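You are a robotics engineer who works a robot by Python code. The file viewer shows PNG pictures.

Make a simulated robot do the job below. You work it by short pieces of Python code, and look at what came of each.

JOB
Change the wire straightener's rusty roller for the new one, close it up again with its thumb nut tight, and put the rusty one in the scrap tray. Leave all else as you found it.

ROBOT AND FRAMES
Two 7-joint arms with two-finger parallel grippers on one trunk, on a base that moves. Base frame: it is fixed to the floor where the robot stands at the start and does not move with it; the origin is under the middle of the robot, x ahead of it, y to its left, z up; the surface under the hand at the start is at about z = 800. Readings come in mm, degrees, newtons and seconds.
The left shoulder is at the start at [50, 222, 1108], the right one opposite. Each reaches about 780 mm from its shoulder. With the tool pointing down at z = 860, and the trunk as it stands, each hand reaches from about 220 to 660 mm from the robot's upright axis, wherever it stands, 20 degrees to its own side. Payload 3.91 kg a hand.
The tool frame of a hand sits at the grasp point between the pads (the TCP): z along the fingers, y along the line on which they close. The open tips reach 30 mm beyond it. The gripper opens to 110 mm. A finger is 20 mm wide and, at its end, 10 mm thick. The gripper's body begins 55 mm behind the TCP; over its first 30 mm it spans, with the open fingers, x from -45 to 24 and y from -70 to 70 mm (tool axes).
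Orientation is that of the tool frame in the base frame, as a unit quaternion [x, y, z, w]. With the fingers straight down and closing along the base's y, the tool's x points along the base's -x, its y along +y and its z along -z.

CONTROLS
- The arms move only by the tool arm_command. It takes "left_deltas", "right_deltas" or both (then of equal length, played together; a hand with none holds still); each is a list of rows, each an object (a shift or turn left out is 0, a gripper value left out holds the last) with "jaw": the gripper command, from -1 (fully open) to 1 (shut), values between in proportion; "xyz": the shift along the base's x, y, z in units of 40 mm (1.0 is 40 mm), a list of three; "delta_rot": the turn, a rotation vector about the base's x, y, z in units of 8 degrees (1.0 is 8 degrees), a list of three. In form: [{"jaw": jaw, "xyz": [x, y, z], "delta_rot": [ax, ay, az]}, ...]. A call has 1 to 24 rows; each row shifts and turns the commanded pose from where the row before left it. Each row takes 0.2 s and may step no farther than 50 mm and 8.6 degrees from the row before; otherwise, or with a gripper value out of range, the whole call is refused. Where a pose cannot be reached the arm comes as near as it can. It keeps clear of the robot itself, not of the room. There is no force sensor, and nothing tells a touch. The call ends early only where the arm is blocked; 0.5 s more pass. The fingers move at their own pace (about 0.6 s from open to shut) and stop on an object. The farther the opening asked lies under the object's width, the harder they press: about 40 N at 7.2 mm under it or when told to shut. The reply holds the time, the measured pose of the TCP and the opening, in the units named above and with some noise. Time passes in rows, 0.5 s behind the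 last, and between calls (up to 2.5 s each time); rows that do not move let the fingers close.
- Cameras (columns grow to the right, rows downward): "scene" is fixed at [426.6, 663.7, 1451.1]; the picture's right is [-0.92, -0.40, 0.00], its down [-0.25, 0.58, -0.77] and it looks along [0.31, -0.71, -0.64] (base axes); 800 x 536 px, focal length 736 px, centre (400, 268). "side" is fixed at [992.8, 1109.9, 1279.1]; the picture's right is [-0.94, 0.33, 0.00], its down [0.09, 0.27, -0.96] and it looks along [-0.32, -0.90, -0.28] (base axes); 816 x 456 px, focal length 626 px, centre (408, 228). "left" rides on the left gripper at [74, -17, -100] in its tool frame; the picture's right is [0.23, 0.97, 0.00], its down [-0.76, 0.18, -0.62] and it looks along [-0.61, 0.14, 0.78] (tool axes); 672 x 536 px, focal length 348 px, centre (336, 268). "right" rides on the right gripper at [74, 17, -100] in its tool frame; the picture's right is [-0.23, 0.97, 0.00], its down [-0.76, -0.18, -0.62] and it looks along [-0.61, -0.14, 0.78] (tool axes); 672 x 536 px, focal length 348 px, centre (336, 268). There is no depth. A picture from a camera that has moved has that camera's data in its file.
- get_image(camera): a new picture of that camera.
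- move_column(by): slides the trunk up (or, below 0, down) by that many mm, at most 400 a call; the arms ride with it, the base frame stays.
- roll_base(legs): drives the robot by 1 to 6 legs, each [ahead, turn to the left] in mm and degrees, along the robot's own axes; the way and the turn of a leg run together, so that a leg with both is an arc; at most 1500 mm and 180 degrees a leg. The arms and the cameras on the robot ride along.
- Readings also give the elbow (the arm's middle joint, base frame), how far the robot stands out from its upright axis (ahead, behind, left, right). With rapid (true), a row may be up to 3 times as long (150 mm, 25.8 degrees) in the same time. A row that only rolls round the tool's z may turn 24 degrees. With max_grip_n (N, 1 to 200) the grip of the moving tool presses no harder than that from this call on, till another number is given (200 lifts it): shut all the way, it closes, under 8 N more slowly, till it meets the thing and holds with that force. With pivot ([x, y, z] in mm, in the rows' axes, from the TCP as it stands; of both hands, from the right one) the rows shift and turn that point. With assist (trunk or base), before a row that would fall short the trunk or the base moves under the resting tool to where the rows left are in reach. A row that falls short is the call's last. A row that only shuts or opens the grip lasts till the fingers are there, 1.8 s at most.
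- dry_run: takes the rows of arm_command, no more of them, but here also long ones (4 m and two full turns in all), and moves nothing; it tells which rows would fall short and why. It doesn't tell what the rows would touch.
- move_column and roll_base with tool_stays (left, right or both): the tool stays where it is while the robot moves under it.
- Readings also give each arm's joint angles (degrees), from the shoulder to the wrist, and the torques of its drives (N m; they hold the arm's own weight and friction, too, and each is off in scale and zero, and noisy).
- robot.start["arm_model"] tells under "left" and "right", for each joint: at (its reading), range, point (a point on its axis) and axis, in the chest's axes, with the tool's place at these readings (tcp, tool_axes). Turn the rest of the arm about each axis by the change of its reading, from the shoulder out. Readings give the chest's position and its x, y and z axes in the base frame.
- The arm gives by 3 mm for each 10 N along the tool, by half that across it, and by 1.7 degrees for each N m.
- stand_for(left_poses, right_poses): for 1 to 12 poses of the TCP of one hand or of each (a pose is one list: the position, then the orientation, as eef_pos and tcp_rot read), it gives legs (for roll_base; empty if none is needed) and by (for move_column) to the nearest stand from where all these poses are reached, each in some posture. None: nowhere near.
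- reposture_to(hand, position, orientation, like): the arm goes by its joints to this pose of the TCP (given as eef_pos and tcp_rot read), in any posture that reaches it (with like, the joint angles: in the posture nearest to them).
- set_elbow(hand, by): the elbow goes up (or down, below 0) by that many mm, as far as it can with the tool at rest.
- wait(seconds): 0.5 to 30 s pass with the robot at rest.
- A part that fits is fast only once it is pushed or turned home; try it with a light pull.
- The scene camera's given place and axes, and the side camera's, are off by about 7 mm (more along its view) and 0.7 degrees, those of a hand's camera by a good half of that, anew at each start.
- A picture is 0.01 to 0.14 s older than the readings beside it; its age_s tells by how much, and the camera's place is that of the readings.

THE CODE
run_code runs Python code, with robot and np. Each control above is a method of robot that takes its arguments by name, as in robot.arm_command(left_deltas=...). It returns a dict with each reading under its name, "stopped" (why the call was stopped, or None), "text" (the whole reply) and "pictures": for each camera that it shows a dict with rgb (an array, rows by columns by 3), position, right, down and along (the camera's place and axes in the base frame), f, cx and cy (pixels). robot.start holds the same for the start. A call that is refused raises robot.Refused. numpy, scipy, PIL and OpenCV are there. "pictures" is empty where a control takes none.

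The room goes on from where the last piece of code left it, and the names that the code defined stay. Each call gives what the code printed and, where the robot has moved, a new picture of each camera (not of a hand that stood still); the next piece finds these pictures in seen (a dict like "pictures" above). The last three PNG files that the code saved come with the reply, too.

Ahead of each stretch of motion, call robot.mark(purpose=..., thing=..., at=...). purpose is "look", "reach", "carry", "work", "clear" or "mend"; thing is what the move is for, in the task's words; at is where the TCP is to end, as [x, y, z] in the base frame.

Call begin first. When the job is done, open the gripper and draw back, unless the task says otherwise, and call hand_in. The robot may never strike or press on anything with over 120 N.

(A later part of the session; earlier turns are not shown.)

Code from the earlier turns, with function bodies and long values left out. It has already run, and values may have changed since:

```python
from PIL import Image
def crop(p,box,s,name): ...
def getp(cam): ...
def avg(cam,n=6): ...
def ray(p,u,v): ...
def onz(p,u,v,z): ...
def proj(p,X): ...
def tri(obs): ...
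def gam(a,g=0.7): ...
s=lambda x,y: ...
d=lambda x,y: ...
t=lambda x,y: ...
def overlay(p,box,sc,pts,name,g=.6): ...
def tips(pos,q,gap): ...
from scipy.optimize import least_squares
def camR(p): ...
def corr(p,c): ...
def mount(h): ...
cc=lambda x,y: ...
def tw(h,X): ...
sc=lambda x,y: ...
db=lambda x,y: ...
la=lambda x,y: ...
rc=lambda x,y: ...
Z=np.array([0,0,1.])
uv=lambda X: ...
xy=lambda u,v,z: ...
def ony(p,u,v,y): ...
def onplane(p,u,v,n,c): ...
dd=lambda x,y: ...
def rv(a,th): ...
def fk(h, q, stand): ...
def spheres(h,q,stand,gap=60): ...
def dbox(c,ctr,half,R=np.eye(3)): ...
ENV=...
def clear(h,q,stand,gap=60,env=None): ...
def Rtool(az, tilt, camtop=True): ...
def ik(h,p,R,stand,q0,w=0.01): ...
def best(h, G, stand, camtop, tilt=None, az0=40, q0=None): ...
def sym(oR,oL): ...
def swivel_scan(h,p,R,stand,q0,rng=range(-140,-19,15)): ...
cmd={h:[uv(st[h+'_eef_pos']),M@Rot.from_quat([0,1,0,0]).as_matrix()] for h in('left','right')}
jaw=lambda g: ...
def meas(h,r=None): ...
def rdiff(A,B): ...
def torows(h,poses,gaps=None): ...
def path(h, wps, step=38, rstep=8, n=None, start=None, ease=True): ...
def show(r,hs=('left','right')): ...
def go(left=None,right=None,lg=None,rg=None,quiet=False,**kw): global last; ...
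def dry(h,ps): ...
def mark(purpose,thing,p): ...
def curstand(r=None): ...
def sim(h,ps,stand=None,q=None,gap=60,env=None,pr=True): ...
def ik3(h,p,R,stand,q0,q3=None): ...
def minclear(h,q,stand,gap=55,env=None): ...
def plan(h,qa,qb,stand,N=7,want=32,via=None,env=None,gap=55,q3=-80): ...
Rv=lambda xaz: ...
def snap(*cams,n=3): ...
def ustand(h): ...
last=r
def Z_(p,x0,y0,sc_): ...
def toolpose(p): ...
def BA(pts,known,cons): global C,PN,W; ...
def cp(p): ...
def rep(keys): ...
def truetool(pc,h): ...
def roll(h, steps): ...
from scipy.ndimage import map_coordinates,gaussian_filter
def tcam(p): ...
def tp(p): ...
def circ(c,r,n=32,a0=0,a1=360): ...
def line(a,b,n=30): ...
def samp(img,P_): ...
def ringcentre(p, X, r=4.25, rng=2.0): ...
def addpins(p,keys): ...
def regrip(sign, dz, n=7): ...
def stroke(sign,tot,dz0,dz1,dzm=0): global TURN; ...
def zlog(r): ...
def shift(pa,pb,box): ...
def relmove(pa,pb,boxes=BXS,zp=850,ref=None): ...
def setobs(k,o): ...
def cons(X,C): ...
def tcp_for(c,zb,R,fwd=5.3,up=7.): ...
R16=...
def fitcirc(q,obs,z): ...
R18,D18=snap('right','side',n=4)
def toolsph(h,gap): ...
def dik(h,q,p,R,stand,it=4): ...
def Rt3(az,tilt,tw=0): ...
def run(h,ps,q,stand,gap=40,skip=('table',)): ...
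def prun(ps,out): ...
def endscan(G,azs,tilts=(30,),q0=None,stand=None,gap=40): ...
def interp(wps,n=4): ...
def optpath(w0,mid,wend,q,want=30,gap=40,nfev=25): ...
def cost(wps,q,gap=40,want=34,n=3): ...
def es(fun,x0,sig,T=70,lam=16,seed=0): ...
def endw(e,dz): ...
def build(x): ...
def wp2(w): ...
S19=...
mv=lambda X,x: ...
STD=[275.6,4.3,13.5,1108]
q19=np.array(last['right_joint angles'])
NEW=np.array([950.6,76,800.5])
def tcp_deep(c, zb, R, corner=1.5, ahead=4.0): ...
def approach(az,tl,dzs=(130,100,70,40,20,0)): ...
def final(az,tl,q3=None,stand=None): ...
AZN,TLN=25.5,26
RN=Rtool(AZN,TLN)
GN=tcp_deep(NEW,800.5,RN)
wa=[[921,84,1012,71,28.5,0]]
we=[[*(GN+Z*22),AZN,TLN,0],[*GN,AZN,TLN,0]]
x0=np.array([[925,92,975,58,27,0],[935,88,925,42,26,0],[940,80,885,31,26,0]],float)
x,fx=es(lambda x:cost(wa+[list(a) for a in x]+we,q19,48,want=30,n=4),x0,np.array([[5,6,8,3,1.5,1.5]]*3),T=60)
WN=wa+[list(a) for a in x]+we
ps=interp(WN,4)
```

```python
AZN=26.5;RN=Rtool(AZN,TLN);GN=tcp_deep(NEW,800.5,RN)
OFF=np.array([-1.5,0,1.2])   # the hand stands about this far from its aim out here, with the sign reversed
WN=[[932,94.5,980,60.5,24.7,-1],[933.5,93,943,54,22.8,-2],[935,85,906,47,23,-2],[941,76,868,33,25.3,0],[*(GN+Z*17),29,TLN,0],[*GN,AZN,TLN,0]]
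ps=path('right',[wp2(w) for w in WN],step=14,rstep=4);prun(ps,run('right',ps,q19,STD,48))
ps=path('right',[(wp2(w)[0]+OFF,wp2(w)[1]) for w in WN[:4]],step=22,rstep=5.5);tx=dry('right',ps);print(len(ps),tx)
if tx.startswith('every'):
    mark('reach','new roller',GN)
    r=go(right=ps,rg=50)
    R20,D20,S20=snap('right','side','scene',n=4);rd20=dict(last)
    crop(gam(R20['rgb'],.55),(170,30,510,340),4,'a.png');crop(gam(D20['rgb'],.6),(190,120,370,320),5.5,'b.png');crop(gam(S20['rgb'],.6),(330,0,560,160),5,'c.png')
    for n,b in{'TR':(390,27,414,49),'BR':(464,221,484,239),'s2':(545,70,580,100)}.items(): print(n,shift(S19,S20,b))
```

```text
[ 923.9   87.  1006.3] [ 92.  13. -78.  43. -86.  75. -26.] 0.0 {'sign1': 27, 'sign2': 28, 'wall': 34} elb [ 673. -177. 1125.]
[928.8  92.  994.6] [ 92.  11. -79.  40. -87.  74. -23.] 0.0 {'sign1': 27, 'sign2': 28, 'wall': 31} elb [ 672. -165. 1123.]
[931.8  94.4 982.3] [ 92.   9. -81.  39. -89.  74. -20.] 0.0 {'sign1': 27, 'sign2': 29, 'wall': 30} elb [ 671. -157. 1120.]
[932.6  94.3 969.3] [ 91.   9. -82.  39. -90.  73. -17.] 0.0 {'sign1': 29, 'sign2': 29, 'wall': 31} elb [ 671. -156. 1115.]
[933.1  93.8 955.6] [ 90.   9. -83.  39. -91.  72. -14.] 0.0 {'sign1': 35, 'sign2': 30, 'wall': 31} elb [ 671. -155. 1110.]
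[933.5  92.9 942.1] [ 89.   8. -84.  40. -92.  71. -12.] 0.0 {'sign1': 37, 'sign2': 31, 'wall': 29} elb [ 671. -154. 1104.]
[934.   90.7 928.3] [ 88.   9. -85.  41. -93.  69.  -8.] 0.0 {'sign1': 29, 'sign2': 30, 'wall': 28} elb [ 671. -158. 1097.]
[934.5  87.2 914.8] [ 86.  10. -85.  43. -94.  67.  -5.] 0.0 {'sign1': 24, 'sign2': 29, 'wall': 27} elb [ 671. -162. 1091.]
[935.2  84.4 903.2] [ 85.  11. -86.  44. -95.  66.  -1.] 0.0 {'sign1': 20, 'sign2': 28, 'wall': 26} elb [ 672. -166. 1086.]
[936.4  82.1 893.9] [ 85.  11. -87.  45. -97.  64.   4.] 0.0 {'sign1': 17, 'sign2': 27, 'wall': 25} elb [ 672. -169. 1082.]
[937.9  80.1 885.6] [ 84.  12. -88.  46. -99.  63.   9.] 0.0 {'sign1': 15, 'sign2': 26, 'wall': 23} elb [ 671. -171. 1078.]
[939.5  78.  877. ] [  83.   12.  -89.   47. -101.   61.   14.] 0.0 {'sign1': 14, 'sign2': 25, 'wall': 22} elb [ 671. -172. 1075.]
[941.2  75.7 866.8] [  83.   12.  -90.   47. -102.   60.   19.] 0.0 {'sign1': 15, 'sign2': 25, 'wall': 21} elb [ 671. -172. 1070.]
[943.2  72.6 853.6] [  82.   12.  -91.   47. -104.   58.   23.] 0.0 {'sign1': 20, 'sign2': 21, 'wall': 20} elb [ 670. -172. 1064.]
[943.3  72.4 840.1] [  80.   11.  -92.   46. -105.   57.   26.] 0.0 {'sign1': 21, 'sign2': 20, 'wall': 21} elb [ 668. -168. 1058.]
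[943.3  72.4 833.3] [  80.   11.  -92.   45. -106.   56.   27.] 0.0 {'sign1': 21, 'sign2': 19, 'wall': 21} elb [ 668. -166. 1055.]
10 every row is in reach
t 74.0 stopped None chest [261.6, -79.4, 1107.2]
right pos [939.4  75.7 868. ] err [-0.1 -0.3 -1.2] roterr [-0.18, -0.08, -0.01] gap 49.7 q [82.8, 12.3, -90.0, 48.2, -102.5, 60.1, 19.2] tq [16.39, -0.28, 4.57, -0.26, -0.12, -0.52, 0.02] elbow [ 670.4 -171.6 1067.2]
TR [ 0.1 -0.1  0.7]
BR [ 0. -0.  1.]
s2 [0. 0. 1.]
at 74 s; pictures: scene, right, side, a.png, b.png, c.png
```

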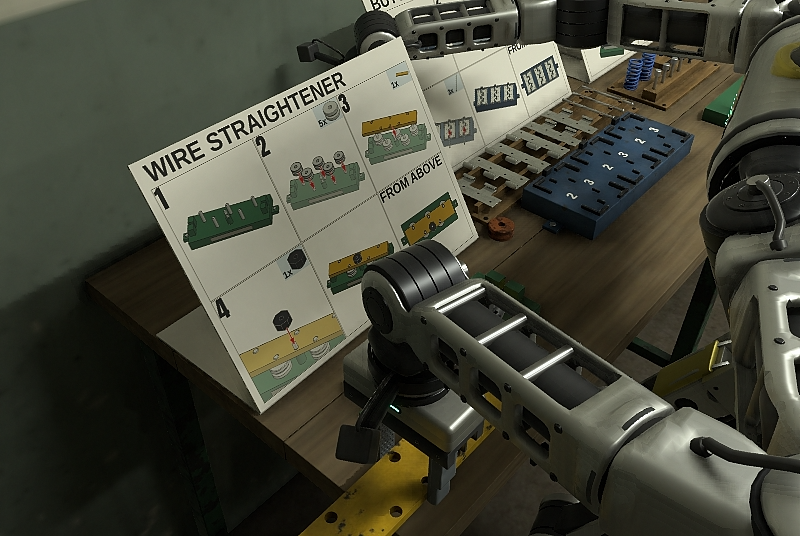

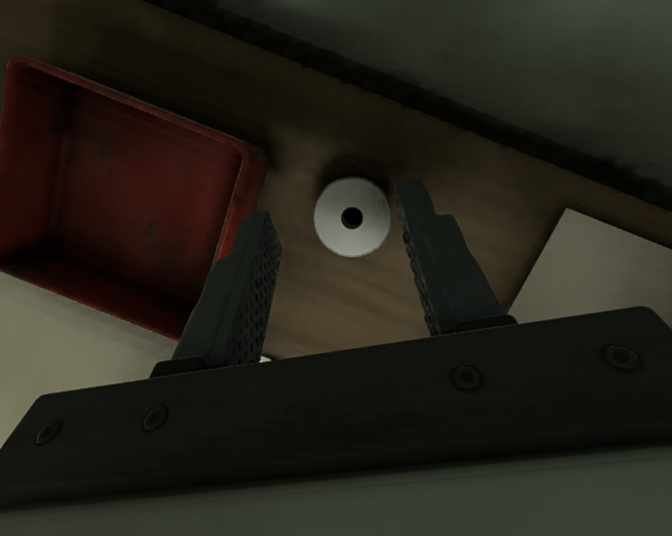

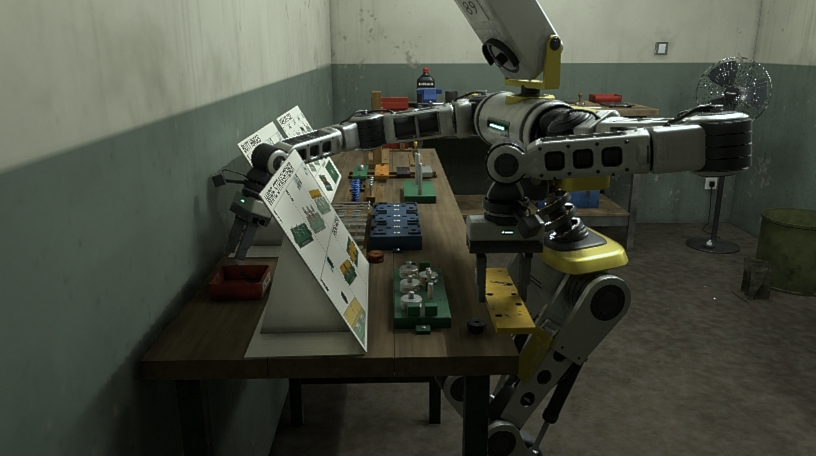

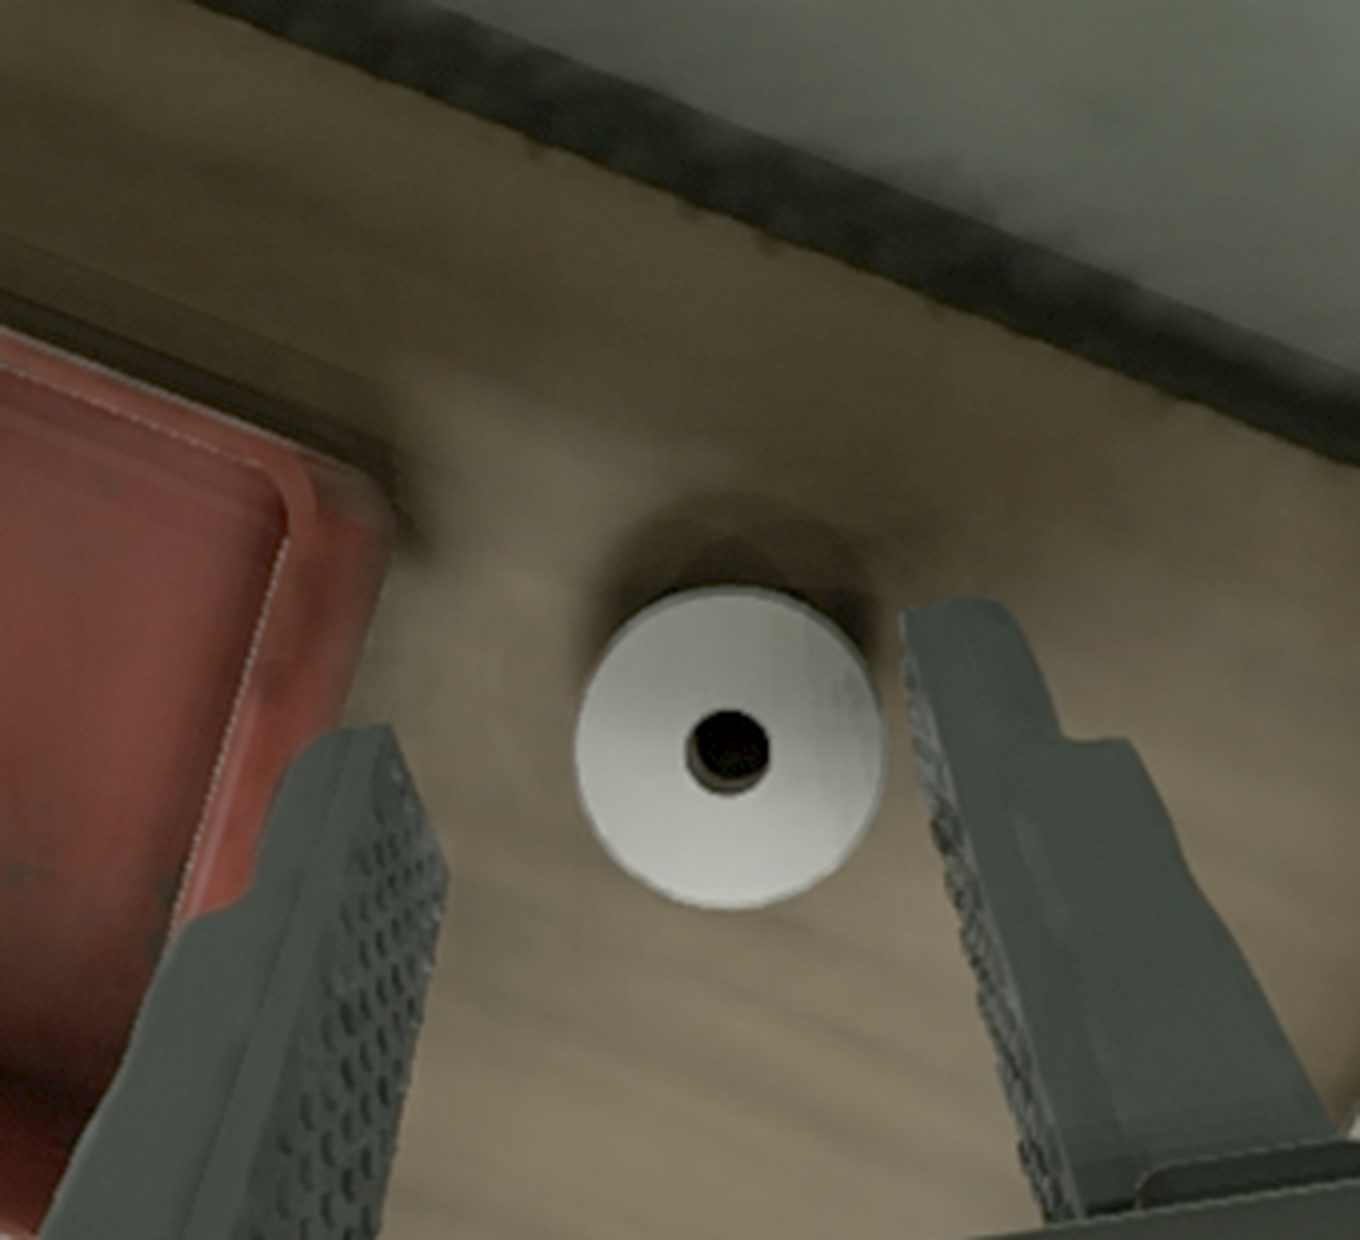

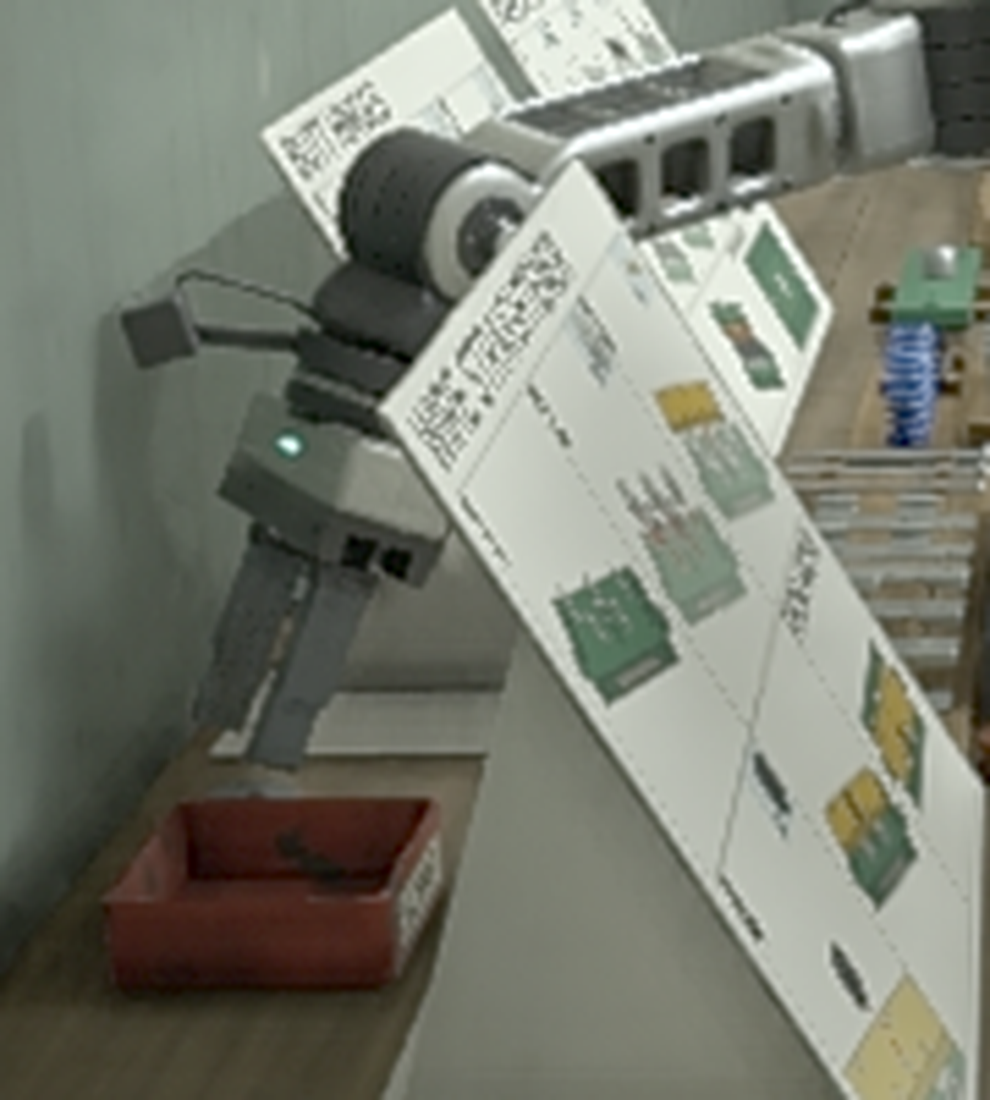

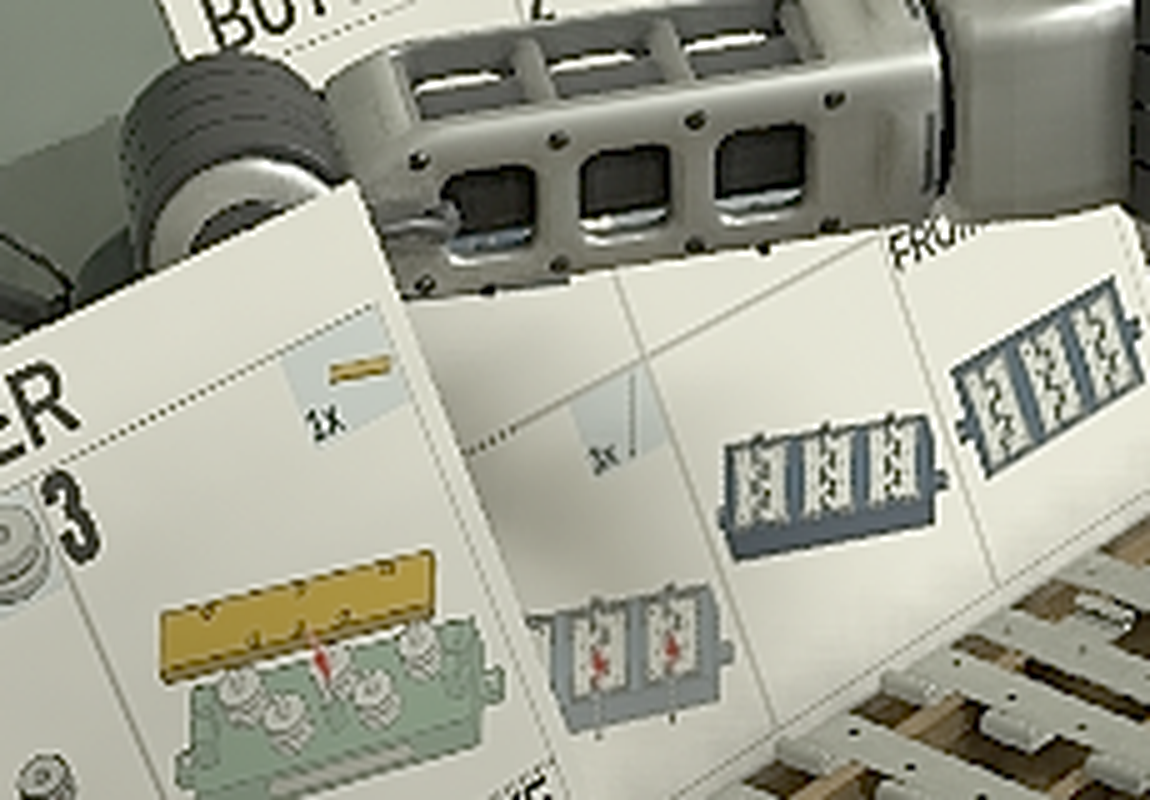

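```python
def edgecirc(p,q,c,r,n=48,rng=3.5,a0=0,a1=360,pol=0):
    # image points of the strongest edge near a level circle
    img=gaussian_filter(p['rgb'].astype(float),(.6,.6,0));X,_=circ(c,r,n,a0,a1);P0=proj(q,X);P1=proj(q,circ(c,r+1,n,a0,a1)[0]);N=P1-P0;N/=np.linalg.norm(N,axis=1)[:,None]
    ts=np.arange(-rng,rng+.01,.1);v=np.sqrt(samp(img,P0[:,None]+N[:,None]*ts[None,:,None])+1);g=np.gradient(v,axis=1)
    m=np.linalg.norm(g,axis=2) if pol==0 else pol*g.sum(2);i=m.argmax(1);ok=(i>1)&(i<len(ts)-2)
    return (P0+N*ts[i][:,None])[ok]
def fitc(q,P_,z):
    X=np.array([onz(q,u,v,z) for u,v in P_]);o=least_squares(lambda c:np.linalg.norm(X[:,:2]-c[:2],axis=1)-c[2],[*X[:,:2].mean(0),10],loss='cauchy',f_scale=.1);return o.x,np.median(np.abs(o.fun)),len(P_)
q=tp(R20);pt,Rt=truetool(cp(R20),'right');print('true',pt,'cmd',cmd['right'][0],rdiff(Rt,cmd['right'][1]).round(2).tolist())
c=onz(q,*Z_(R20,170,30,4)(728,752)[1:3],816.5);print(c)
for z in(815,817):
    print(z,[np.round(a,2).tolist() for a in fitc(q,edgecirc(R20,q,c,19,pol=-1),z)],[np.round(a,2).tolist() for a in fitc(q,edgecirc(R20,q,c,4.8,pol=1),z)])
q=tp(R16);
for cc_ in([540.4,284.9,838],[577.4,324.9,838]): print([np.round(a,2).tolist() for a in fitc(q,edgecirc(R16,q,cc_,19),838)])
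q=tp(R18);print('rusty in hand',truetool(cp(R18),'right')[0])
print('table back edge',onz(tp(R20),*Z_(R20,170,30,4)(700,210)[1:3],800.5),'foot2',onz(tp(R20),567,208,802.5))
```

```text
true [938.4  74.8 867.9] cmd [939.5  76.  869.2] [-0.04, -0.09, -0.16]
[949.3  75.8 816.5]
815 [[949.18, 75.9, 19.26], 0.27, 48] [[948.88, 75.9, 4.85], 0.11, 48]
817 [[949.4, 75.87, 19.03], 0.27, 48] [[949.1, 75.87, 4.79], 0.1, 48]
[[540.51, 284.73, 19.02], 0.12, 48]
[[577.17, 324.75, 19.22], 0.18, 42]
rusty in hand [541.3 274.1 887.5]
table back edge [1006.   102.9  800.5] foot2 [990.4 -19.  802.5]
at 74 s; pictures: none, as the robot has not moved
```

```python
NEW=np.array([949.3,75.9,800.2]);OFF=np.array([1.1,1.2,1.3])
GN=tcp_deep(NEW,800.2,RN,1.3,3.)+OFF;print(GN)
ps=[(GN+[-.7,1.2,24],Rtool(30,25.7)),(GN+Z*12,Rtool(28,TLN)),(GN+Z*3,RN),(GN,RN),(GN,RN)]
prun(ps,run('right',ps,np.array(last['right_joint angles']),STD,48))
r=go(right=ps,rg=[48,48,48,48,0])
R21,D21=snap('right','side',n=5);rd21=dict(last)
crop(gam(R21['rgb'],.55),(230,130,450,330),6,'a.png')
```

```text
[944.   73.9 834.1]
[943.3  75.1 858.1] [  82.   11.  -91.   47. -104.   59.   22.] 0.0 {'sign1': 17, 'sign2': 24, 'wall': 20} elb [ 670. -169. 1066.]
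[944.   73.9 846.1] [  81.   11.  -91.   46. -105.   58.   25.] 0.0 {'sign1': 19, 'sign2': 22, 'wall': 20} elb [ 669. -167. 1061.]
[944.   73.9 837.1] [  80.   10.  -92.   45. -106.   57.   27.] 0.0 {'sign1': 20, 'sign2': 21, 'wall': 20} elb [ 668. -164. 1056.]
[944.   73.9 834.1] [  80.   10.  -92.   45. -106.   57.   27.] 0.0 {'sign1': 20, 'sign2': 20, 'wall': 20} elb [ 667. -163. 1055.]
[944.   73.9 834.1] [  80.   10.  -92.   45. -106.   57.   27.] 0.0 {'sign1': 20, 'sign2': 20, 'wall': 20} elb [ 667. -163. 1055.]
t 75.6 stopped None chest [261.6, -79.4, 1107.2]
right pos [943.6  74.5 832.8] err [-0.4  0.6 -1.3] roterr [-0.12, 0.12, -0.09] gap 36.3 q [79.8, 9.7, -91.7, 43.9, -105.7, 56.7, 25.8] tq [16.99, -0.55, 4.36, -0.25, -0.23, -0.49, 0.07] elbow [ 667.1 -162.2 1053.7]
at 76 s; pictures: scene, right, side, a.png
```

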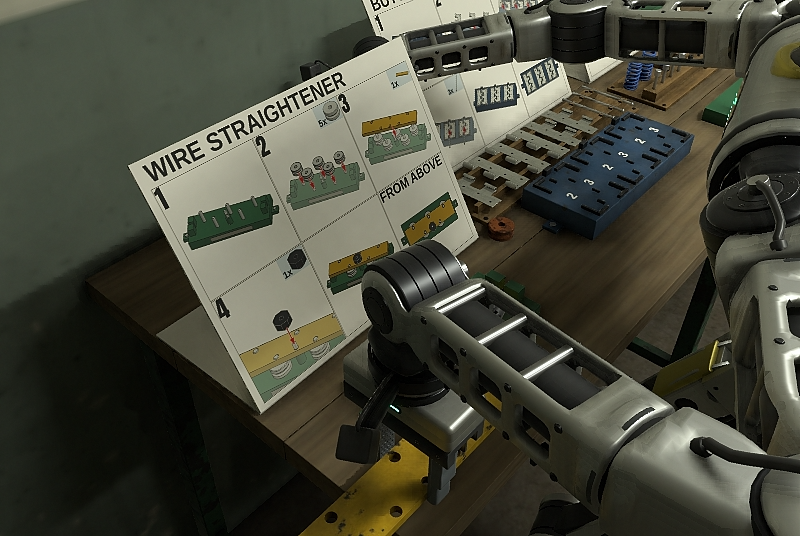

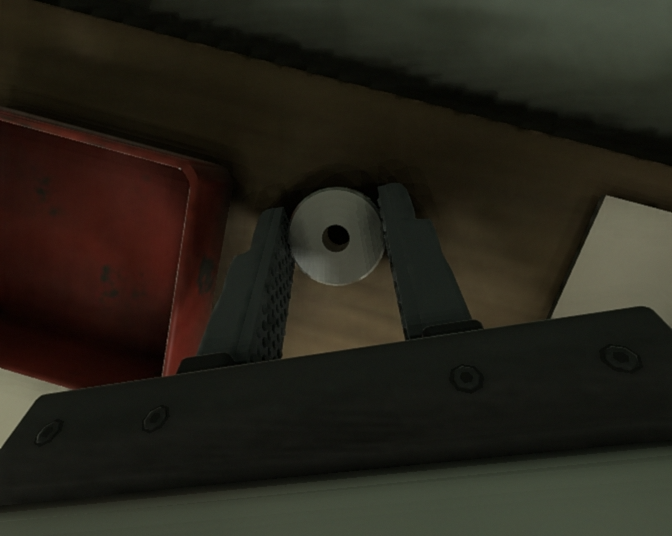

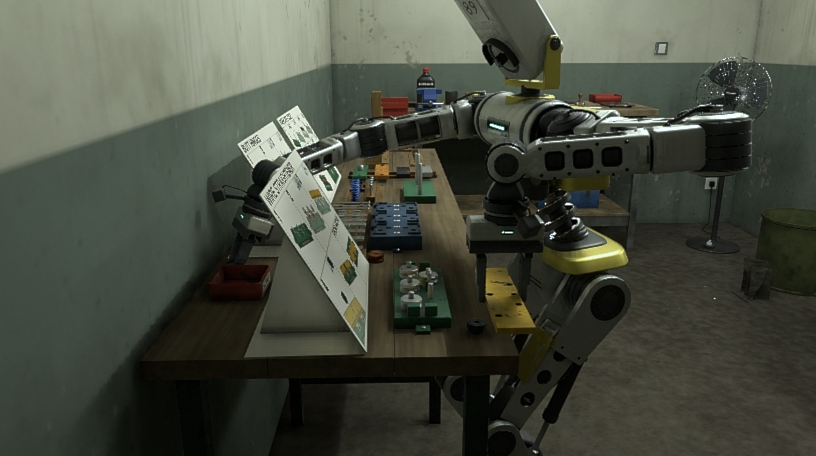

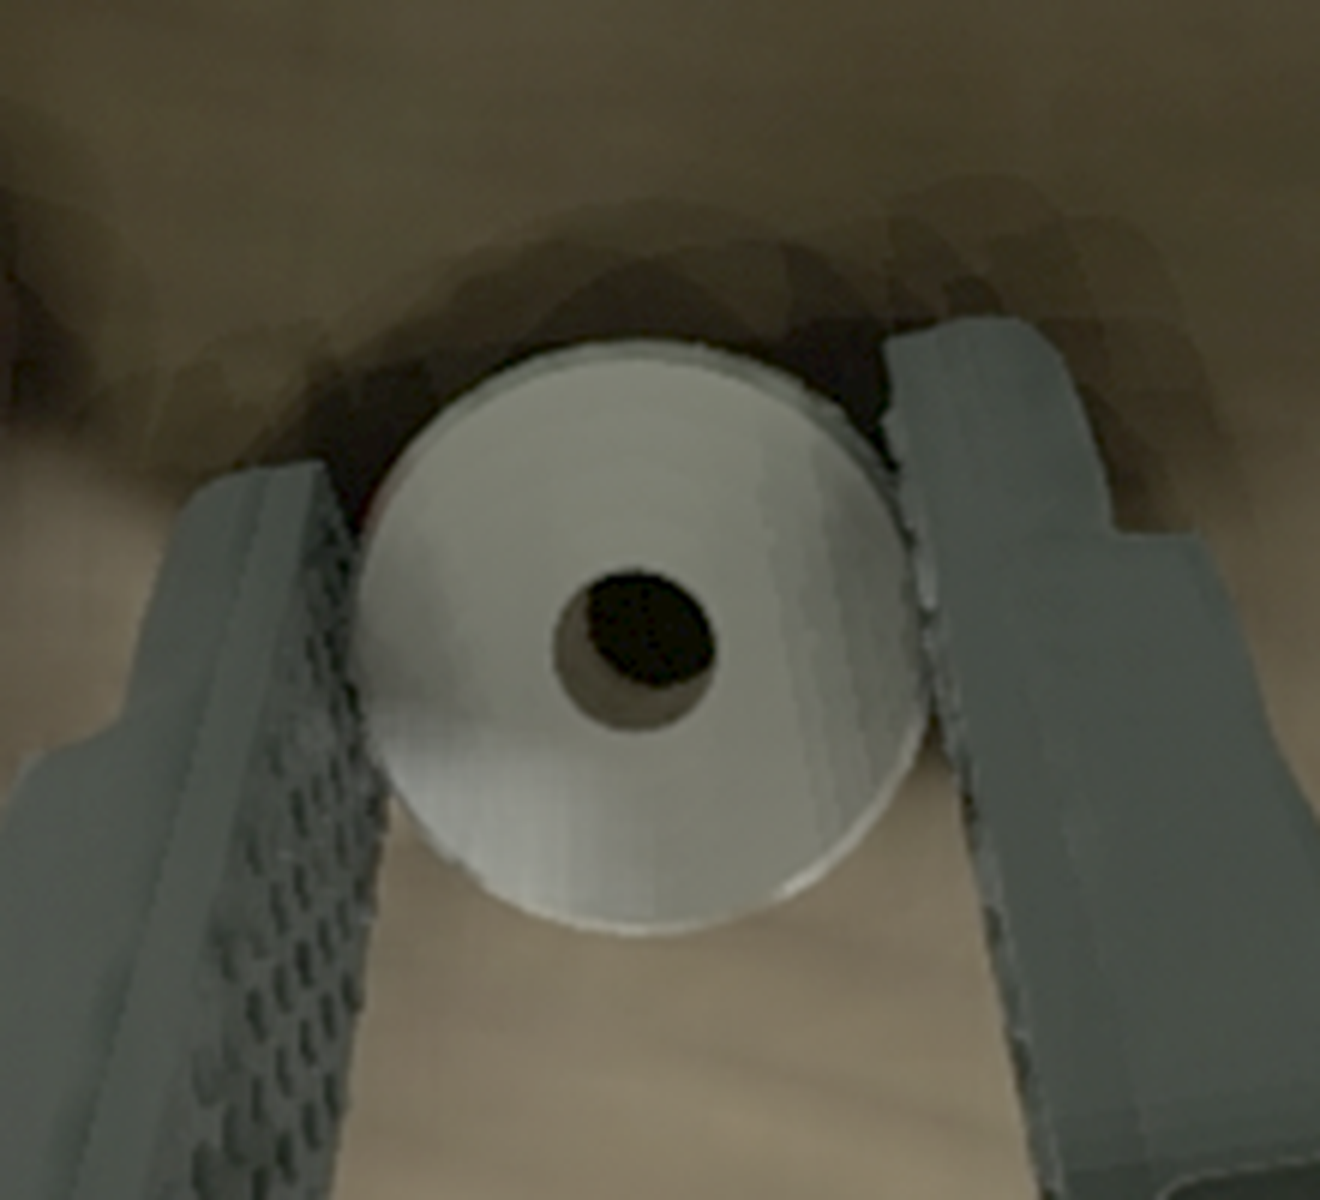

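```python
mark('carry','new roller',[540.4,276,853])
ps=[(GN+Z*3,RN),(GN+Z*9,Rtool(27.5,TLN))]
r=go(right=ps,rg=0)
R22,=snap('right',n=5)
r=robot.wait(seconds=3);last=r;print(r['right_finger_gap'])
R23,=snap('right',n=5)
def bore(p,c0=(335.5,237.8),r0=13.5):
    img=gaussian_filter(np.sqrt(p['rgb'].astype(float).mean(2,keepdims=True)+1),(.6,.6,0));a=np.radians(np.arange(0,360,6));N=np.c_[np.cos(a),np.sin(a)];ts=np.arange(-2.5,2.51,.05)+r0
    v=samp(img,np.array(c0)+N[:,None]*ts[None,:,None])[...,0];i=np.gradient(v,axis=1).argmax(1);P_=np.array(c0)+N*ts[i][:,None]
    o=least_squares(lambda c:np.linalg.norm(P_-c[:2],axis=1)-c[2],[*c0,r0],loss='cauchy',f_scale=.2);return o.x.round(2).tolist()
for p in(R21,R22,R23): print(bore(p))
a=crop(gam(R22['rgb'],.55),(275,175,395,295),6,'a.png');b=crop(gam(R23['rgb'],.55),(275,175,395,295),6,'a.png');Image.fromarray(np.hstack([a,b])).save('a.png')
```

```text
t 76.5 stopped None chest [261.8, -79.4, 1107.2]
right pos [944.3  73.7 841.6] err [ 0.4 -0.2 -1.5] roterr [-0.23, 0.19, -0.28] gap 36.3 q [80.7, 10.2, -91.3, 44.6, -105.1, 57.7, 24.9] tq [17.54, -0.33, 4.89, -0.08, -0.14, -0.45, 0.02] elbow [ 665.6 -162.3 1059.2]
36.3
[335.2, 238.17, 13.38]
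[335.16, 238.17, 13.39]
[335.2, 238.21, 13.42]
at 79 s; pictures: scene, right, side, a.png
```

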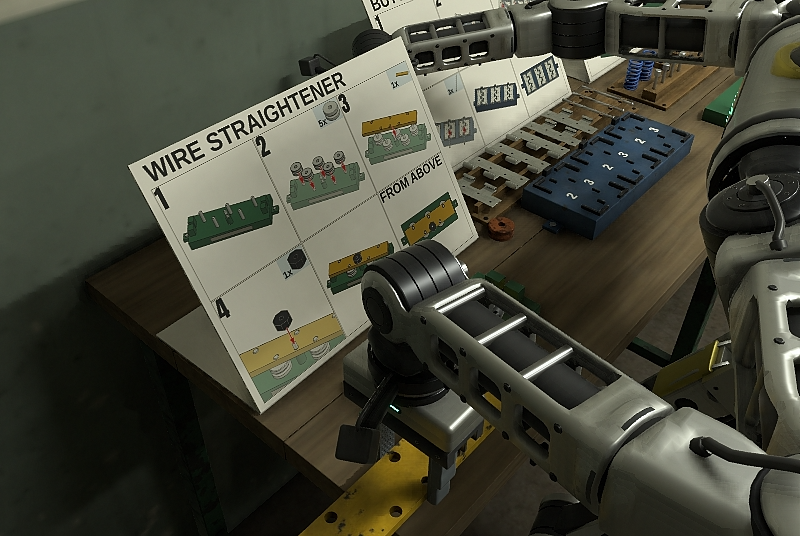

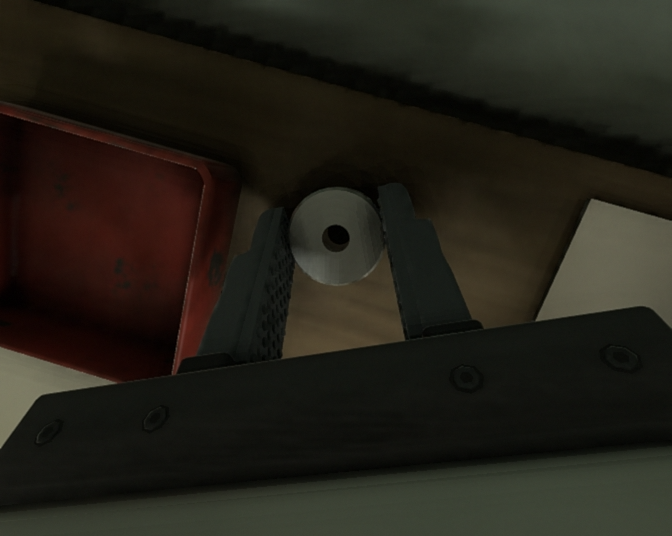

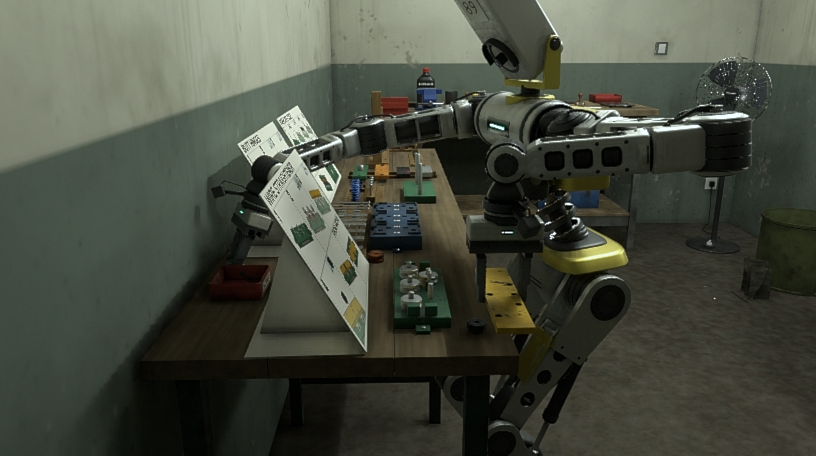

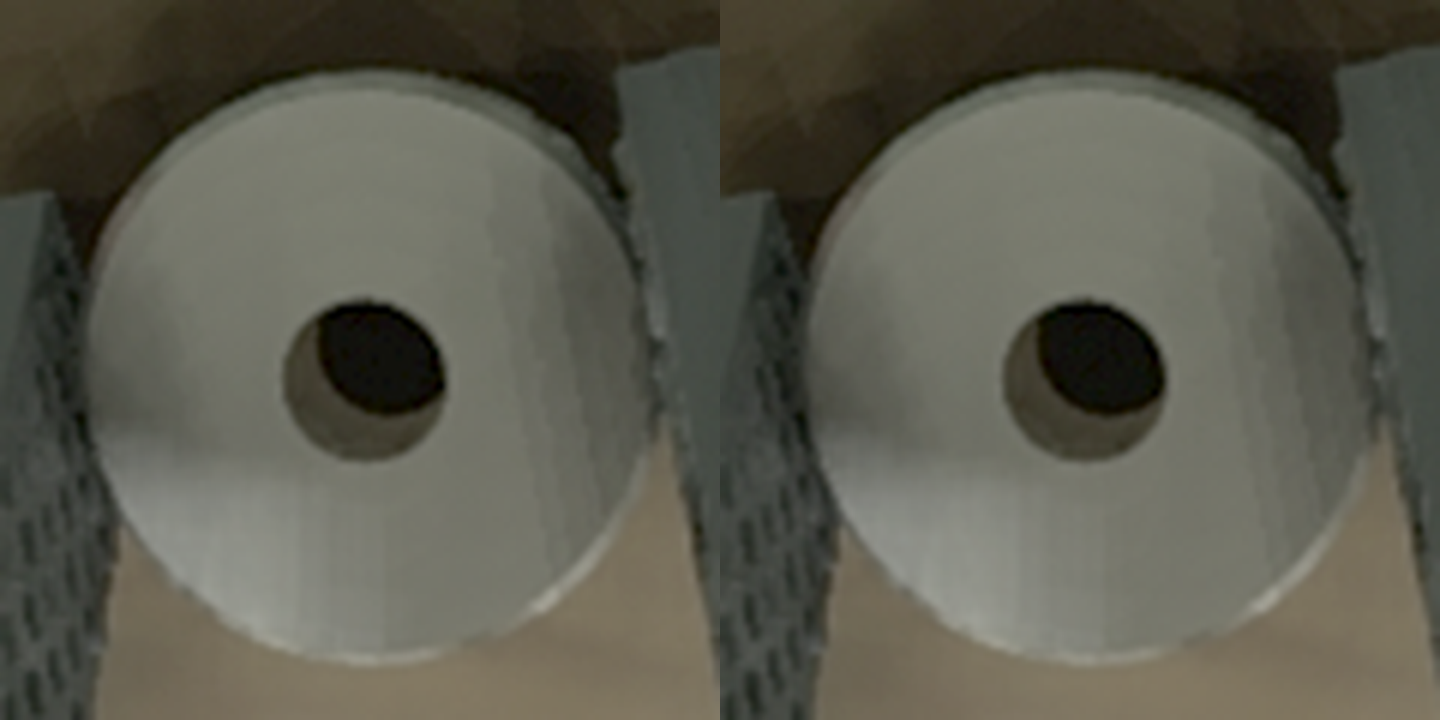

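```python
WB=[[*(GN+[-.7,1.2,22]),30,25.7,0],[940,76.5,870,34,25.2,0],[934,85,907,48,23,-2],[933,93,944,54,22.8,-2],[931.5,94.5,981,60.5,24.7,-1],[922,82,1025,68,26,0]]
ps=path('right',[wp2(w) for w in WB],step=22,rstep=5);out=run('right',ps,np.array(last['right_joint angles']),STD,38);prun(ps,out)
WC=[[900,50,1068,66,26,0],[830,-28,1092,60,26,0],[735,-28,1052,60,26,0],[640,55,985,72,26,0],[568,200,935,85,26,0],[542,270,908,90,26,0],[540.5,277,890,90,26,0]]
ps2=path('right',[wp2(w) for w in WC],start=ps[-1],step=30,rstep=5);prun(ps2,run('right',ps2,out[-1][0],STD,38));print(len(ps),len(ps2))
tx=dry('right',ps);print(tx)
if tx.startswith('every'):
    r=go(right=ps,rg=0)
    R24,S24=snap('right','scene',n=4);print(bore(R24))
    for n,b in{'BR':(464,221,484,239),'s2':(545,70,580,100)}.items(): print(n,shift(S19,S24,b))
```

```text
[943.5  74.8 853.5] [  81.   11.  -91.   46. -104.   58.   23.] 0.0 {'sign1': 18, 'sign2': 23, 'wall': 20} elb [ 669. -168. 1064.]
[940.1  76.5 869.7] [  83.   12.  -90.   48. -102.   60.   18.] 0.0 {'sign1': 15, 'sign2': 25, 'wall': 22} elb [ 671. -173. 1071.]
[937.7  78.4 881. ] [  84.   12.  -89.   47. -100.   62.   12.] 0.0 {'sign1': 14, 'sign2': 25, 'wall': 24} elb [ 671. -174. 1076.]
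[935.8  80.8 890.3] [ 84.  12. -88.  47. -98.  63.   6.] 0.0 {'sign1': 16, 'sign2': 26, 'wall': 25} elb [ 672. -172. 1080.]
[934.5  83.5 900.6] [ 85.  11. -87.  45. -96.  65.  -0.] 0.0 {'sign1': 20, 'sign2': 28, 'wall': 27} elb [ 672. -168. 1084.]
[933.7  87.2 915.5] [ 86.  10. -85.  43. -94.  67.  -6.] 0.0 {'sign1': 25, 'sign2': 29, 'wall': 28} elb [ 672. -163. 1091.]
[933.2  92.1 936.4] [ 88.   9. -84.  41. -92.  70. -10.] 0.0 {'sign1': 34, 'sign2': 30, 'wall': 29} elb [ 671. -156. 1101.]
[932.6  93.8 956.9] [ 90.   9. -83.  40. -90.  72. -14.] 0.0 {'sign1': 34, 'sign2': 30, 'wall': 31} elb [ 671. -156. 1110.]
[931.7  94.5 977.2] [ 91.   9. -81.  39. -89.  73. -18.] 0.0 {'sign1': 27, 'sign2': 29, 'wall': 31} elb [ 671. -157. 1119.]
[929.5  92.6 996.7] [ 93.   9. -80.  39. -87.  75. -21.] 0.0 {'sign1': 29, 'sign2': 30, 'wall': 31} elb [ 671. -159. 1127.]
[ 924.9   86.2 1015.7] [ 94.  11. -79.  41. -86.  77. -24.] 0.0 {'sign1': 28, 'sign2': 35, 'wall': 34} elb [ 672. -168. 1134.]
[ 922.   82. 1025.] [ 95.  12. -78.  42. -85.  78. -25.] 0.0 {'sign1': 28, 'sign2': 34, 'wall': 36} elb [ 672. -174. 1138.]
[ 917.4   74.5 1038.5] [ 96.  14. -78.  45. -85.  80. -23.] 0.0 {'sign1': 31, 'sign2': 32, 'wall': 41} elb [ 672. -185. 1143.]
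[ 906.1   58.2 1061.4] [ 98.  19. -78.  52. -85.  82. -18.] 0.0 {'sign1': 43, 'sign2': 40} elb [ 671. -209. 1152.]
[ 892.    38.2 1073.6] [ 99.  24. -77.  61. -85.  83. -14.] 0.0 {'sign1': 43} elb [ 668. -237. 1155.]
[ 874.4   10.6 1082.7] [ 99.  31. -77.  70. -84.  84.  -9.] 0.0 {'sign1': 36, 'sign2': 40} elb [ 662. -272. 1156.]
[ 854.2  -15.2 1089.2] [100.  37. -76.  79. -84.  85.  -4.] 0.0 {'sign1': 39} elb [ 652. -303. 1156.]
[ 832.2  -27.9 1092. ] [100.  42. -76.  87. -83.  85.   1.] 0.0 {} elb [ 643. -324. 1155.]
[ 807.1  -28.  1087.5] [100.  44. -76.  94. -83.  85.   5.] 0.0 {} elb [ 637. -337. 1153.]
[ 778.1  -28.  1075.2] [ 99.  47. -76. 102. -84.  84.  11.] 0.0 {} elb [ 631. -350. 1148.]
[ 749.7  -28.  1060.1] [ 98.  50. -76. 110. -85.  82.  16.] 0.0 {} elb [ 624. -362. 1142.]
[ 725.6  -26.9 1046.7] [ 97.  52. -76. 116. -86.  81.  19.] 0.0 {} elb [ 620. -370. 1138.]
[ 703.6  -16.8 1032.5] [ 96.  51. -77. 121. -87.  79.  21.] 0.0 {} elb [ 621. -368. 1133.]
[ 683.     1.1 1017.5] [ 95.  49. -78. 124. -89.  77.  24.] 0.0 {} elb [ 629. -357. 1129.]
[ 664.    23.3 1002.9] [ 94.  45. -80. 126. -92.  76.  27.] 0.0 {} elb [ 640. -339. 1126.]
[646.7  46.  989.8] [ 93.  40. -81. 126. -95.  75.  30.] 0.0 {} elb [ 650. -317. 1122.]
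[631.3  67.3 979. ] [ 92.  36. -83. 126. -98.  74.  32.] 0.0 {} elb [ 659. -295. 1118.]
[617.3  90.7 969.8] [  91.   31.  -84.  125. -100.   73.   34.] 0.0 {} elb [ 666. -269. 1114.]
[604.3 116.  961.4] [  90.   25.  -85.  123. -102.   72.   35.] 0.0 {} elb [ 672. -241. 1111.]
[592.1 142.6 953.4] [  90.   19.  -86.  119. -103.   72.   35.] 0.0 {} elb [ 674. -211. 1107.]
[580.7 169.5 945.2] [  89.   14.  -87.  116. -105.   71.   35.] 0.0 {} elb [ 674. -182. 1103.]
[569.7 195.9 936.5] [  88.    9.  -88.  111. -105.   70.   34.] 0.0 {'str': 42} elb [ 671. -154. 1098.]
[558.3 224.  927.9] [  87.    3.  -89.  106. -106.   69.   32.] 0.0 {'str': 33} elb [ 665. -126. 1093.]
[547.4 252.7 919.1] [  86.   -3.  -90.  100. -107.   68.   30.] 0.0 {'str': 24} elb [ 655.  -97. 1088.]
[541.5 272.  904.8] [  85.   -7.  -92.   95. -107.   66.   28.] 0.0 {'str': 10} elb [ 648.  -80. 1080.]
[540.5 277.  890. ] [  83.   -7.  -93.   94. -109.   65.   28.] 0.0 {'str': -5} elb [ 645.  -75. 1072.]
12 24
every row is in reach
t 82.2 stopped None chest [261.7, -79.4, 1107.2]
right pos [ 921.9   81.2 1024.2] err [-0.1 -0.8 -0.8] roterr [-0.21, 0.12, -0.28] gap 36.3 q [95.0, 12.1, -78.3, 41.9, -85.5, 78.7, -24.5] tq [17.33, -0.91, 4.69, -0.14, 0.21, -0.49, 0.03] elbow [ 672.2 -173.8 1136.5]
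[335.58, 237.46, 13.96]
BR [ 0. -0.  1.]
s2 [0. 0. 1.]
at 82 s; pictures: scene, right, side
```

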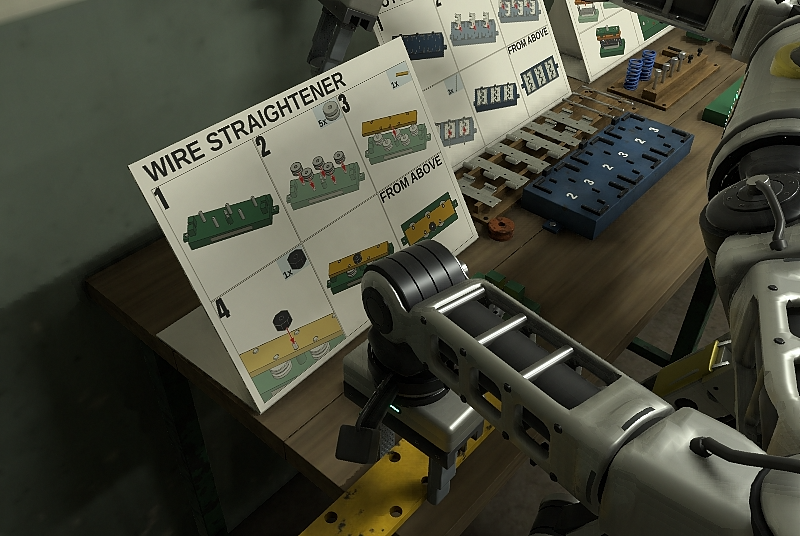

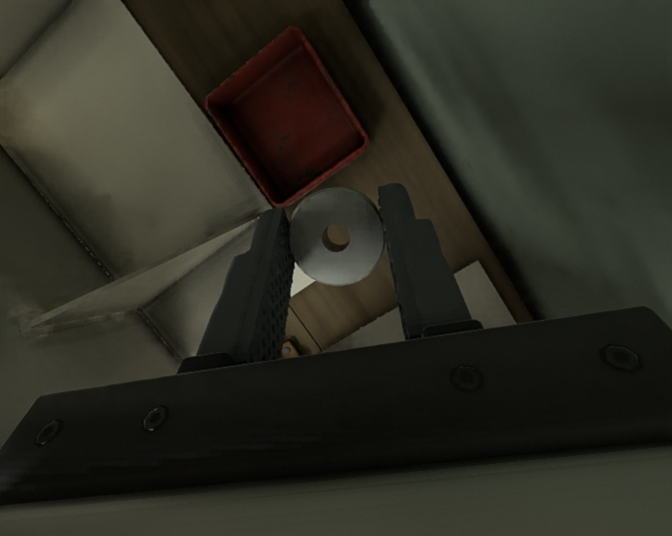

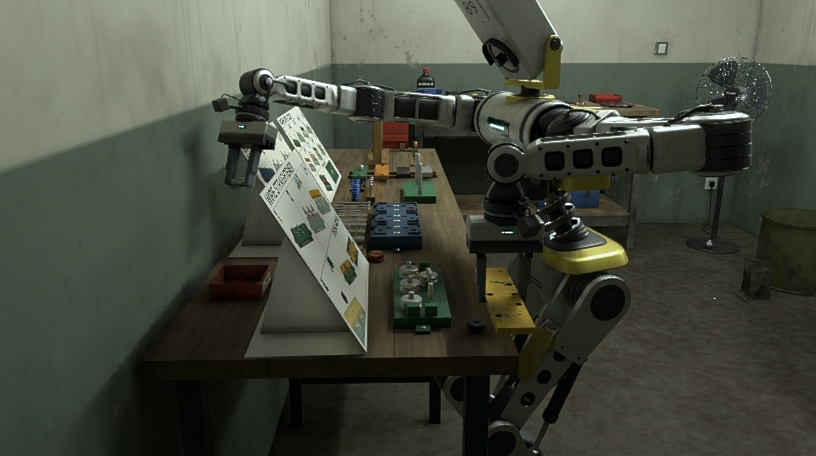

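```python
q=tp(R21);pt,Rt=truetool(cp(R21),'right');top=onz(q,335.2,238.17,816.5);print(pt,top,'roller top rel TCP',top-pt,rdiff(Rt,RN).round(2).tolist())
ROLT=Rt.T@(top-pt);ROLA=Rt.T@Z;print(ROLT,ROLA)
R26=Rtool(90,26);hov=np.array([540.4,284.9,851.1+4+16.2])-R26@ROLT+[-.3,.6,.8];print(hov)
WC[-1]=[*hov,90,26,0];WC[-2]=[541,273,907,90,26,0]
ps=path('right',[wp2(w) for w in WC],step=31,rstep=5);print(len(ps))
tx=dry('right',ps[:24]);print(tx)
if tx.startswith('every') and len(ps)<=24:
    r=go(right=ps,rg=0)
    R25,D25,S25=snap('right','side','scene',n=5);rd25=dict(last)
    crop(gam(R25['rgb'],.6),(170,30,510,340),4,'a.png');crop(gam(D25['rgb'],.6),(385,240,465,340),10,'b.png');crop(gam(R25['rgb'],.6),(305,205,365,265),16,'c.png')
    for n,b in{'TR':(390,27,414,49),'s2':(545,70,580,100)}.items(): print(n,shift(S19,S25,b))
```

```text
[944.9  74.7 832.6] [950.6  77.7 816.5] roller top rel TCP [  5.7   2.9 -16.1] [-0.05, 0.09, 0.01]
[-1.3 -0.1 17.3] [ 0.4  0.  -0.9]
[540.2 279.1 888.2]
24
every row is in reach
t 87.3 stopped None chest [262.4, -79.5, 1110.0]
right pos [539.8 279.3 886.3] err [-0.4  0.2 -1.9] roterr [0.08, -0.1, -0.03] gap 36.3 q [82.7, -8.0, -93.9, 93.0, -109.3, 64.2, 27.8] tq [11.28, -1.08, 6.96, 0.44, -0.29, -0.57, 0.09] elbow [ 640.2  -71.9 1074.1]
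TR [-0.   0.1  0.9]
s2 [3.1 9.1 0.5]
at 87 s; pictures: scene, right, side, a.png, b.png, c.png
```

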